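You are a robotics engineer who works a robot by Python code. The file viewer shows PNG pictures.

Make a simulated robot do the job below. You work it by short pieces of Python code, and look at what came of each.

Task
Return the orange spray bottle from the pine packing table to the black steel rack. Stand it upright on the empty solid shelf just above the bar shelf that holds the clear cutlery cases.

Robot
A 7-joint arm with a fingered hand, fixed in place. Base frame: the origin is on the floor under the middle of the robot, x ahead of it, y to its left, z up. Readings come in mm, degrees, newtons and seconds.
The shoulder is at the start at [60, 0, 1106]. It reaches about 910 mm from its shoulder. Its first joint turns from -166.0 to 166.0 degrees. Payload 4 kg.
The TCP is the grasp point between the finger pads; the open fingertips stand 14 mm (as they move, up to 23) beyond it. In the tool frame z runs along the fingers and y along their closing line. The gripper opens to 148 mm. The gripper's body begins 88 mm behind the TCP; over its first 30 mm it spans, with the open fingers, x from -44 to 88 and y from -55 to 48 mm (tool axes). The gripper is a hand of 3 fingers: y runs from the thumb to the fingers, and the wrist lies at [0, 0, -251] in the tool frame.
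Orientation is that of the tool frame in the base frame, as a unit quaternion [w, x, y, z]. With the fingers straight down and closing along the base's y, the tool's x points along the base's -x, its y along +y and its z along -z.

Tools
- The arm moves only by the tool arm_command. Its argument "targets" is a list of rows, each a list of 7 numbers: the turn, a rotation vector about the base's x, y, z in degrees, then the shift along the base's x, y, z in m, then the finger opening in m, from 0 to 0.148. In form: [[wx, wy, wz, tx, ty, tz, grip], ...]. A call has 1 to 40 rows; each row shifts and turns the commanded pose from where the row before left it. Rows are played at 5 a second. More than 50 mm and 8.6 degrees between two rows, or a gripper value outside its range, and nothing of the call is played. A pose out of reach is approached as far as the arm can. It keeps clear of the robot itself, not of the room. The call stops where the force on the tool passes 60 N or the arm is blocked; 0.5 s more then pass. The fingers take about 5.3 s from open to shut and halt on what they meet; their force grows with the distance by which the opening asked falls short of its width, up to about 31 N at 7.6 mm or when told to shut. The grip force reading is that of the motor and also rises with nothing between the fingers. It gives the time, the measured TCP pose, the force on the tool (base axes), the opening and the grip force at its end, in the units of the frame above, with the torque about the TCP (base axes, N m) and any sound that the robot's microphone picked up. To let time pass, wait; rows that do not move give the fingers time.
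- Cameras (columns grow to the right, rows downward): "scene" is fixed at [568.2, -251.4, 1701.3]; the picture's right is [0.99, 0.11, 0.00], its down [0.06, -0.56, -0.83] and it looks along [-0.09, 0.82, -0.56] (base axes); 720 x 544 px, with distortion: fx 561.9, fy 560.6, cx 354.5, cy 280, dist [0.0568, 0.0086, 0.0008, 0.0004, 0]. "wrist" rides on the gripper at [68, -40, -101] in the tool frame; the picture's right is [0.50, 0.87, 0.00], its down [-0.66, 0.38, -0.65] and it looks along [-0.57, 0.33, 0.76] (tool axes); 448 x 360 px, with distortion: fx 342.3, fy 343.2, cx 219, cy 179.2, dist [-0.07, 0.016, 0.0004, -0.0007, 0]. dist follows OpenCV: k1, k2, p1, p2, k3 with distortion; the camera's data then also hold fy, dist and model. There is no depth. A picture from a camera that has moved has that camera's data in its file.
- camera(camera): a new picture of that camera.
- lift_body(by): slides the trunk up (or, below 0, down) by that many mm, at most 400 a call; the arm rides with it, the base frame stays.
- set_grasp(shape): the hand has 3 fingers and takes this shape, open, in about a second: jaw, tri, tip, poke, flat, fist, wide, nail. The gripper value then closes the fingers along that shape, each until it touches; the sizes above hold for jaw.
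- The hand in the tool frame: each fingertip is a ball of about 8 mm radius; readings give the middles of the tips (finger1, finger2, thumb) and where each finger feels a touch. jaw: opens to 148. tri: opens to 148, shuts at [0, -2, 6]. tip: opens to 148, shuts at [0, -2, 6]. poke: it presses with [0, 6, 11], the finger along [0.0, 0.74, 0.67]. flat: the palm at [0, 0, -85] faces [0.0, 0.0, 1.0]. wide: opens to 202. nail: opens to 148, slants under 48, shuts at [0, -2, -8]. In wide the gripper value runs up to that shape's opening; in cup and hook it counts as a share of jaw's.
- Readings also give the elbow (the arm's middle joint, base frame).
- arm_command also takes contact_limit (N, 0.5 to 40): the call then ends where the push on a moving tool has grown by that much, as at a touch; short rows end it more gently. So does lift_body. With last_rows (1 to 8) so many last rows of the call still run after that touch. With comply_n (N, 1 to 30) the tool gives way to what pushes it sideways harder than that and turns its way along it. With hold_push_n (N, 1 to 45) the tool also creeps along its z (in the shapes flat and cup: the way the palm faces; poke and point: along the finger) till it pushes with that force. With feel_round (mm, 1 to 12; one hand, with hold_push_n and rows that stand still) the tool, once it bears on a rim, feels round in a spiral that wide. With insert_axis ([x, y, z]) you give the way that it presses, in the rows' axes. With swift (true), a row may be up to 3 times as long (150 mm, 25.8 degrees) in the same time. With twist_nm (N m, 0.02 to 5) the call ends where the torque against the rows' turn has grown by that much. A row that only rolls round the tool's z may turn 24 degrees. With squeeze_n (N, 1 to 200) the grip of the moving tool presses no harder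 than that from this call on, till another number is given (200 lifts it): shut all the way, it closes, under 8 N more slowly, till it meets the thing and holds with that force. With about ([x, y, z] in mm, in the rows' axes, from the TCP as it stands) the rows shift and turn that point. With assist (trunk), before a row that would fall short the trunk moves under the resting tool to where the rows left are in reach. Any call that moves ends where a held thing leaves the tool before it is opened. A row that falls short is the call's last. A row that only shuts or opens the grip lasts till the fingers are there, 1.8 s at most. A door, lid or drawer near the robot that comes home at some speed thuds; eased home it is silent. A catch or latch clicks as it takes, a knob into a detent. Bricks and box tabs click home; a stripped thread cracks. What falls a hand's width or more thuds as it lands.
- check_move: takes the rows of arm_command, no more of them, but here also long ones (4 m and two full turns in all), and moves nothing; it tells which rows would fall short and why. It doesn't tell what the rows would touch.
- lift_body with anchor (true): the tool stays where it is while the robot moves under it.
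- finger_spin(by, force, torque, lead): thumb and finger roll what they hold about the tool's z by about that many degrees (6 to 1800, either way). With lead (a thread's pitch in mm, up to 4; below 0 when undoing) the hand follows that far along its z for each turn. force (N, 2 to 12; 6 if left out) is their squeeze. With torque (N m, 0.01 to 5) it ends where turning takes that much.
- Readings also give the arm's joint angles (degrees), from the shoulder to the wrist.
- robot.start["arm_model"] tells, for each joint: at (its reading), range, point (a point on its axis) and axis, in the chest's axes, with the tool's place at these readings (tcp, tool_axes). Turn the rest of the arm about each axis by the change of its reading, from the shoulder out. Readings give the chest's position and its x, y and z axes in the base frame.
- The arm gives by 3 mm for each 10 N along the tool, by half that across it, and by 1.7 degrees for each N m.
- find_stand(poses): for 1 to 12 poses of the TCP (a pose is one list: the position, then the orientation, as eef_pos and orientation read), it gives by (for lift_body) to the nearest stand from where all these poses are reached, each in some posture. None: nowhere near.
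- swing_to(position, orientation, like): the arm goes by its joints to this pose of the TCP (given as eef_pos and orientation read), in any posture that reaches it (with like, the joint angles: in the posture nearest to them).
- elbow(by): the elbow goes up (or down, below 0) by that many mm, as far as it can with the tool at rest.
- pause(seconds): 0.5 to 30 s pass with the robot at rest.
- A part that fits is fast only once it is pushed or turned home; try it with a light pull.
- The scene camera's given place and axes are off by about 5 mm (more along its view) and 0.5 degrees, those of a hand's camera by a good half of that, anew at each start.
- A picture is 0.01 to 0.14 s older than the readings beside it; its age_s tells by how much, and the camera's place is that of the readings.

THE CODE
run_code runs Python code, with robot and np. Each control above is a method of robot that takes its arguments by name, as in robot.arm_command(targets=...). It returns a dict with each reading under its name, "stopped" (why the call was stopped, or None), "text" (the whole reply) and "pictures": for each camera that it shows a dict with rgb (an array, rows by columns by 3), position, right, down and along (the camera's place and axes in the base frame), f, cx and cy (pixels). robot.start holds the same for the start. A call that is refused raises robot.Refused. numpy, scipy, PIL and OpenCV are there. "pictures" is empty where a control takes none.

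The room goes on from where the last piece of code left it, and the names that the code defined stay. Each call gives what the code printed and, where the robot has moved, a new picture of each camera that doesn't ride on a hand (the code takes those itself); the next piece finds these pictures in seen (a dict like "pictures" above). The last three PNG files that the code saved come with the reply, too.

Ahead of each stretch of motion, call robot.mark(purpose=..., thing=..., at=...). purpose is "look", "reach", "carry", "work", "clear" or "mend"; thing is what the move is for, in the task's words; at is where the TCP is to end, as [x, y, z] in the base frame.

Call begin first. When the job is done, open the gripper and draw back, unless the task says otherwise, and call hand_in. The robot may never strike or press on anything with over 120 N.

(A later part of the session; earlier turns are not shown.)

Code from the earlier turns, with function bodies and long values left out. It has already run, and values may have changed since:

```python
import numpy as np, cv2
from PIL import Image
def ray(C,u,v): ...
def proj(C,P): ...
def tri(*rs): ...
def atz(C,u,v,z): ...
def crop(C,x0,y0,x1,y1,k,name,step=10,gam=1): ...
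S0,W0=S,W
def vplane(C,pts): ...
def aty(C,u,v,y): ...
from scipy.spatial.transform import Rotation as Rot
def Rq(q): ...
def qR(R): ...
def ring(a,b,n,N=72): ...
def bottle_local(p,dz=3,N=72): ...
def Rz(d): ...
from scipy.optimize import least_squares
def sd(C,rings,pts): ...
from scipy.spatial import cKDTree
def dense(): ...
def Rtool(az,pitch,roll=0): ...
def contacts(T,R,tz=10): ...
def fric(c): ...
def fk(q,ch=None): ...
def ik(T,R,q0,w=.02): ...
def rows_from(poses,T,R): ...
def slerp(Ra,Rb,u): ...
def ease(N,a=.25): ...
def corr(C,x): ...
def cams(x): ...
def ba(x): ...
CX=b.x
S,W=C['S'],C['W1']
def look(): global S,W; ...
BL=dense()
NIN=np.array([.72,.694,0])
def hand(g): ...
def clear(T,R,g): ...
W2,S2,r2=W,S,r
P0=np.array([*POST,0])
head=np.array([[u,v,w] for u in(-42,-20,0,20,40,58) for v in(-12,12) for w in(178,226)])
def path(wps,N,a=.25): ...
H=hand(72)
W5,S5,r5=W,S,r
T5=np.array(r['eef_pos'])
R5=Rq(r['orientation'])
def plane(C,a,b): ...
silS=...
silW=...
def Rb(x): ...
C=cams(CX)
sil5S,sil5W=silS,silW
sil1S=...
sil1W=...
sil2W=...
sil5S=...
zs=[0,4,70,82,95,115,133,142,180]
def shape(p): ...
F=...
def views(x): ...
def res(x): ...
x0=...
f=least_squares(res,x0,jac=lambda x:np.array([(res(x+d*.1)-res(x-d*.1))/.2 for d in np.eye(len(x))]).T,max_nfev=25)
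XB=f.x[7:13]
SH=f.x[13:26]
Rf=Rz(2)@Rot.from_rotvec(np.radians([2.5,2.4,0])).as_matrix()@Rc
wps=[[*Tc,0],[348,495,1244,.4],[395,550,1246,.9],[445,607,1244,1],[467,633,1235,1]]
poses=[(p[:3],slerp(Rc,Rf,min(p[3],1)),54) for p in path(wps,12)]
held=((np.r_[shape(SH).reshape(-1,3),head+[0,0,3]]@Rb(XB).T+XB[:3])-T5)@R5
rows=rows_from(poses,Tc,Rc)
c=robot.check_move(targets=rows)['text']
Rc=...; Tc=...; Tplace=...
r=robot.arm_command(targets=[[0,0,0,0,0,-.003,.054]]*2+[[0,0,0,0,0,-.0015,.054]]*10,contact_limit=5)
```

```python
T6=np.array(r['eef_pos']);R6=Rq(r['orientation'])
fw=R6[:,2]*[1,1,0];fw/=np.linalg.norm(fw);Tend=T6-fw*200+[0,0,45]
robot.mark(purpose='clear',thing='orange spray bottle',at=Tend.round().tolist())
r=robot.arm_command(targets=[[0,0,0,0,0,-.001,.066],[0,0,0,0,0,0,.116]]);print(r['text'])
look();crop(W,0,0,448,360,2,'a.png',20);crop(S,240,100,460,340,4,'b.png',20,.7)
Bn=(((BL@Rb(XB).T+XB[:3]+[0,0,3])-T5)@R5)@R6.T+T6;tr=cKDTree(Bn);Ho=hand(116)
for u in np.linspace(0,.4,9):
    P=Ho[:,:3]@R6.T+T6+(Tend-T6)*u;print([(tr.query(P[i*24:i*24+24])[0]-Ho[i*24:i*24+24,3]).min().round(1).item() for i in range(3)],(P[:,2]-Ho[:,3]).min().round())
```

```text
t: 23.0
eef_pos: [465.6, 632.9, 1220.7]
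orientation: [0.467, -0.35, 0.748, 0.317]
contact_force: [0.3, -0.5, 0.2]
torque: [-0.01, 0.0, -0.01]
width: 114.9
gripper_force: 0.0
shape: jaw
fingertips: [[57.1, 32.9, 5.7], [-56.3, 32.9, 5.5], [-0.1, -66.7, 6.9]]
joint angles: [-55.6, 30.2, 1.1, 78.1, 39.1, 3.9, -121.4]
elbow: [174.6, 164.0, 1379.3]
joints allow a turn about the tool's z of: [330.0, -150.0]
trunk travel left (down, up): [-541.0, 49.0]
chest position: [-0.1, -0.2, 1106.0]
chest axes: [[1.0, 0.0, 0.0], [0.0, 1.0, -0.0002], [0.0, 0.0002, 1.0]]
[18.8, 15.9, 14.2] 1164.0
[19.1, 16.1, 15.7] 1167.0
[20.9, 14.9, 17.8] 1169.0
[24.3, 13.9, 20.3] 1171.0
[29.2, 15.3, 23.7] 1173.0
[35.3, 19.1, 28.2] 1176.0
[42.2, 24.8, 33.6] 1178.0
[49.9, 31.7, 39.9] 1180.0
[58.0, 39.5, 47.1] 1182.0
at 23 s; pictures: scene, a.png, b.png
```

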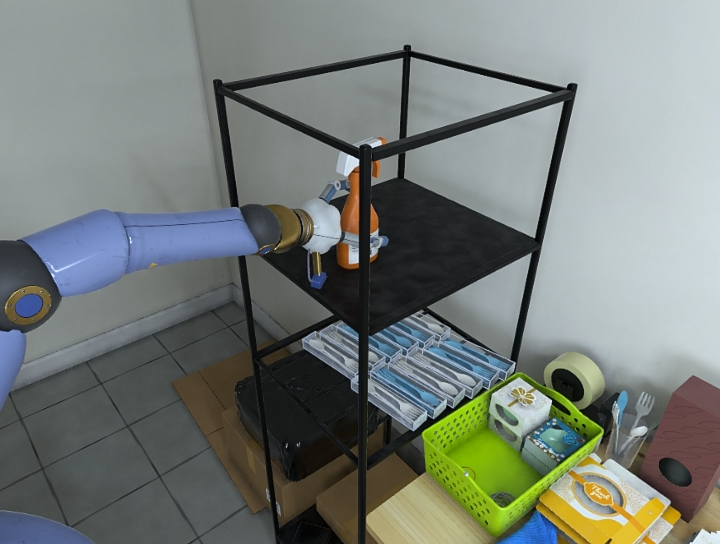

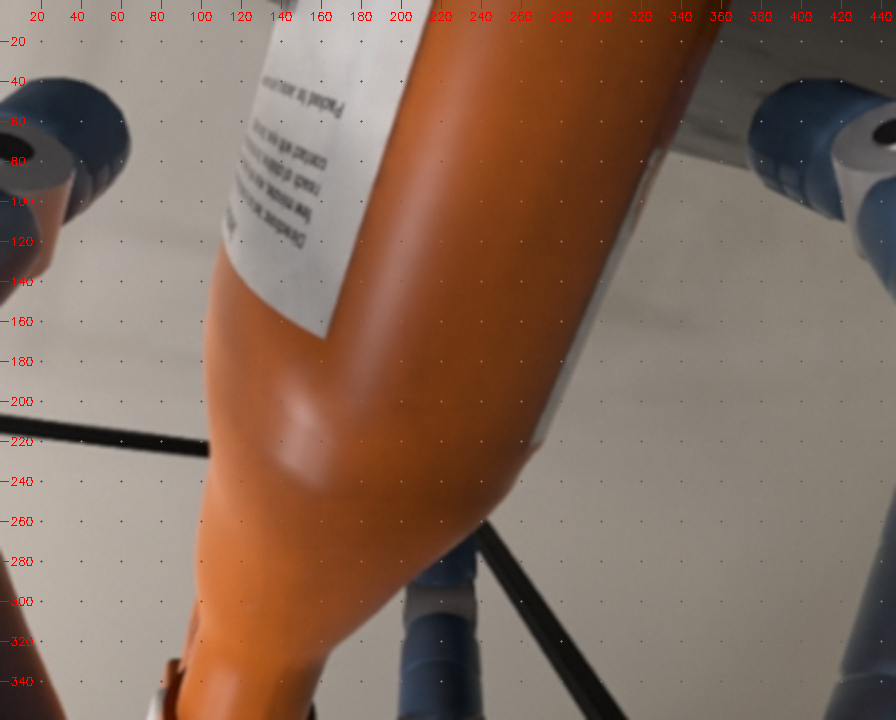

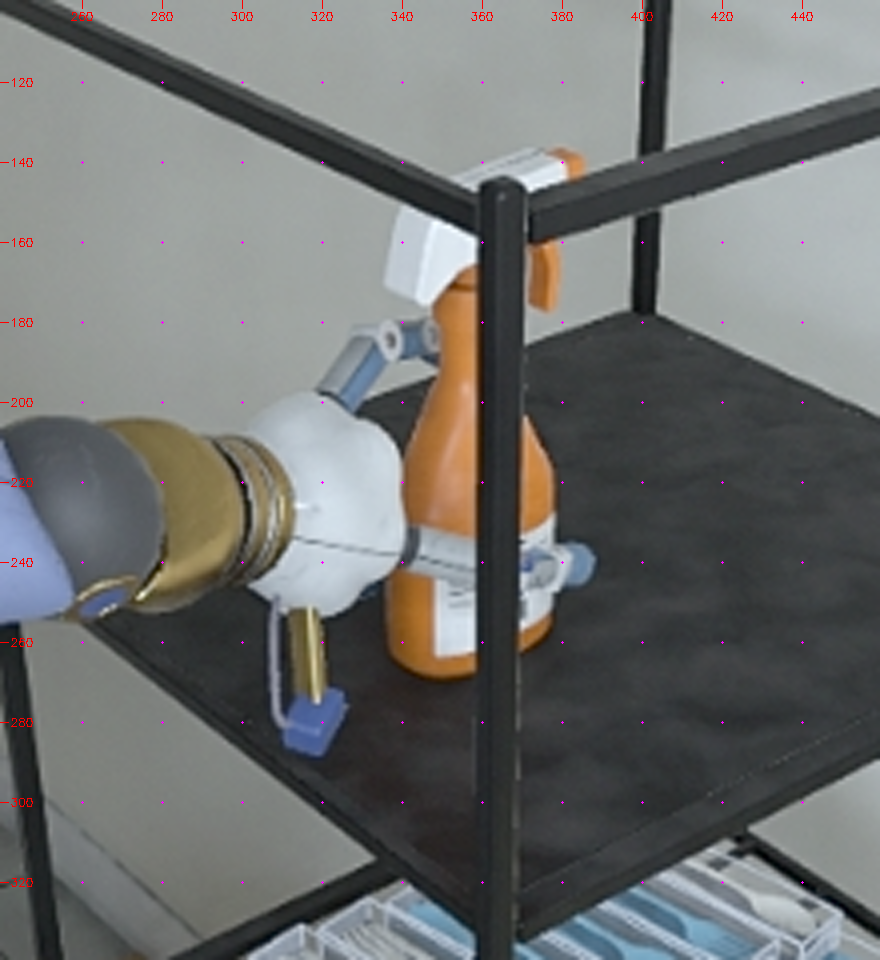

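```python
robot.mark(purpose='clear',thing='orange spray bottle',at=Tend.round().tolist())
poses=[(T6+(Tend-T6)*u,R6,116+32*np.clip((u-.25)/.7,0,1)) for u in ease(10,.35)]
r=robot.arm_command(targets=rows_from(poses,T6,R6));print(r['text'])
look();crop(W,0,0,448,360,2,'a.png',20);crop(S,240,100,460,340,4,'b.png',20,.7)
d=np.abs(S['rgb'].astype(int)-S0['rgb'].astype(int)).sum(2);Image.fromarray(np.clip(d*2,0,255).astype(np.uint8)).save('c.png')
```

```text
t: 26.4
eef_pos: [368.9, 462.6, 1264.2]
orientation: [0.465, -0.349, 0.748, 0.319]
contact_force: [-0.1, 0.1, 0.0]
torque: [0.02, 0.0, -0.01]
width: 146.9
gripper_force: 0.1
shape: jaw
fingertips: [[71.1, 40.1, 5.7], [-71.0, 41.8, 5.9], [0.6, -81.3, 5.8]]
joint angles: [78.1, 6.9, 135.8, 117.1, 25.4, -0.9, -110.9]
elbow: [89.6, -9.9, 1445.6]
joints allow a turn about the tool's z of: [360.0, -170.0]
trunk travel left (down, up): [-541.0, 49.0]
chest position: [0.0, -0.2, 1106.0]
chest axes: [[1.0, 0.0, -0.0001], [0.0, 1.0, -0.0002], [0.0001, 0.0002, 1.0]]
at 26 s; pictures: scene, a.png, b.png, c.png
```

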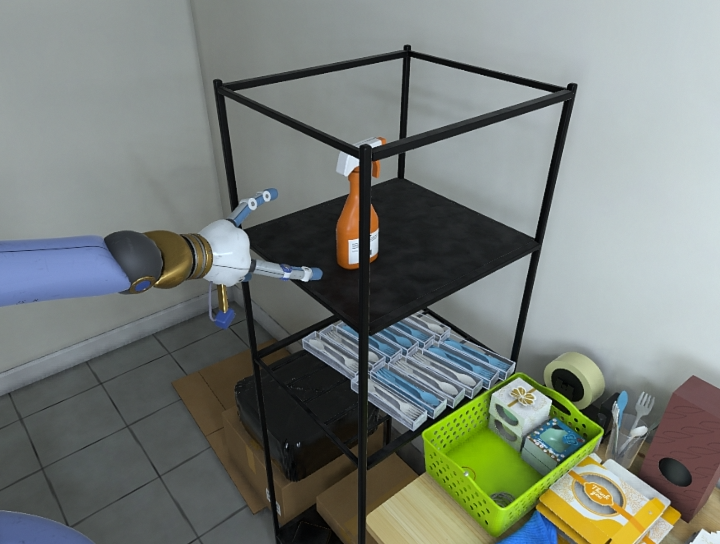

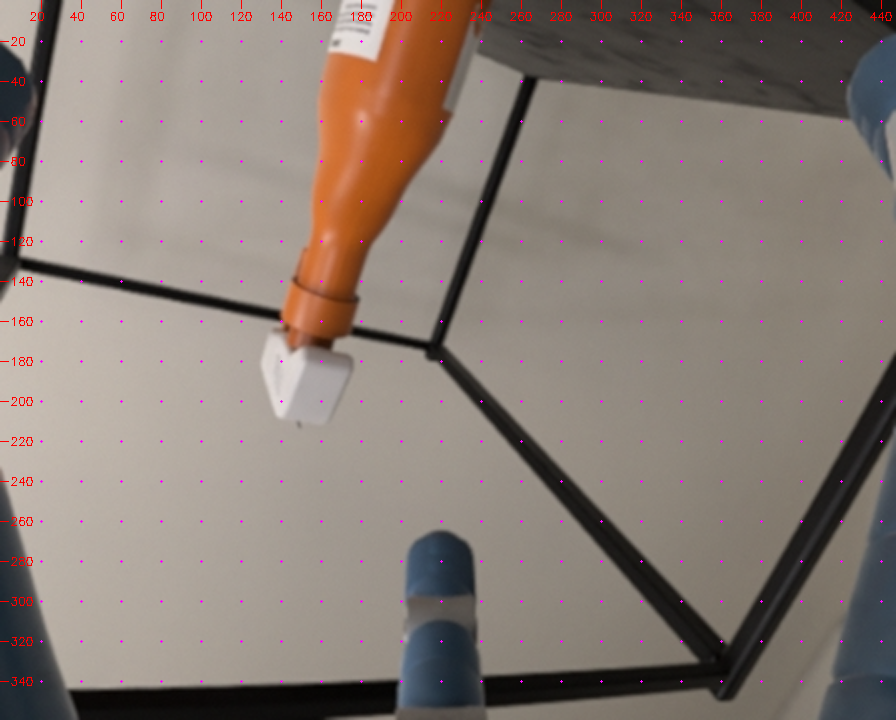

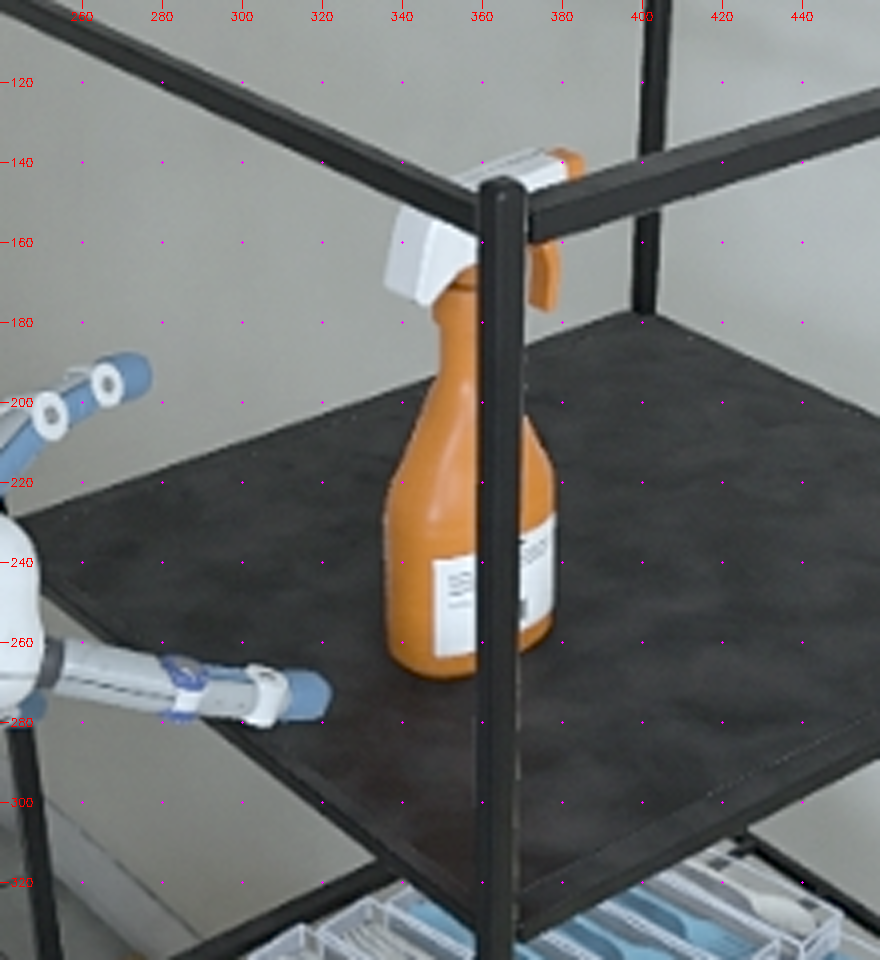

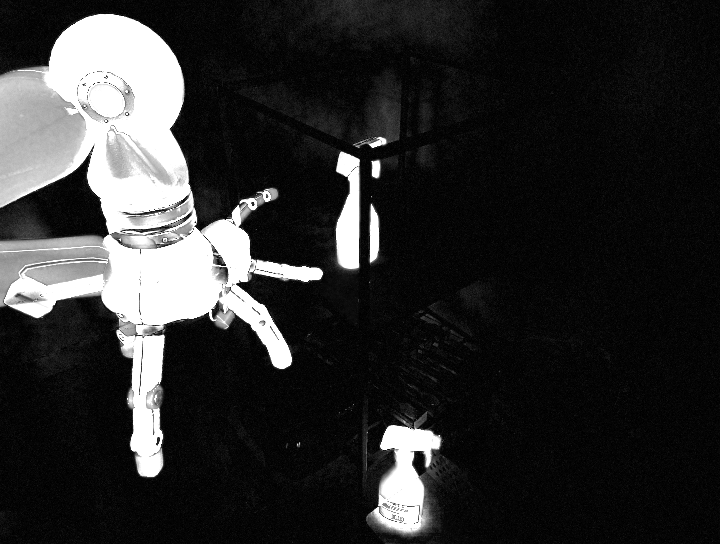

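Request:
hand_in()

```text
Handed in.
```

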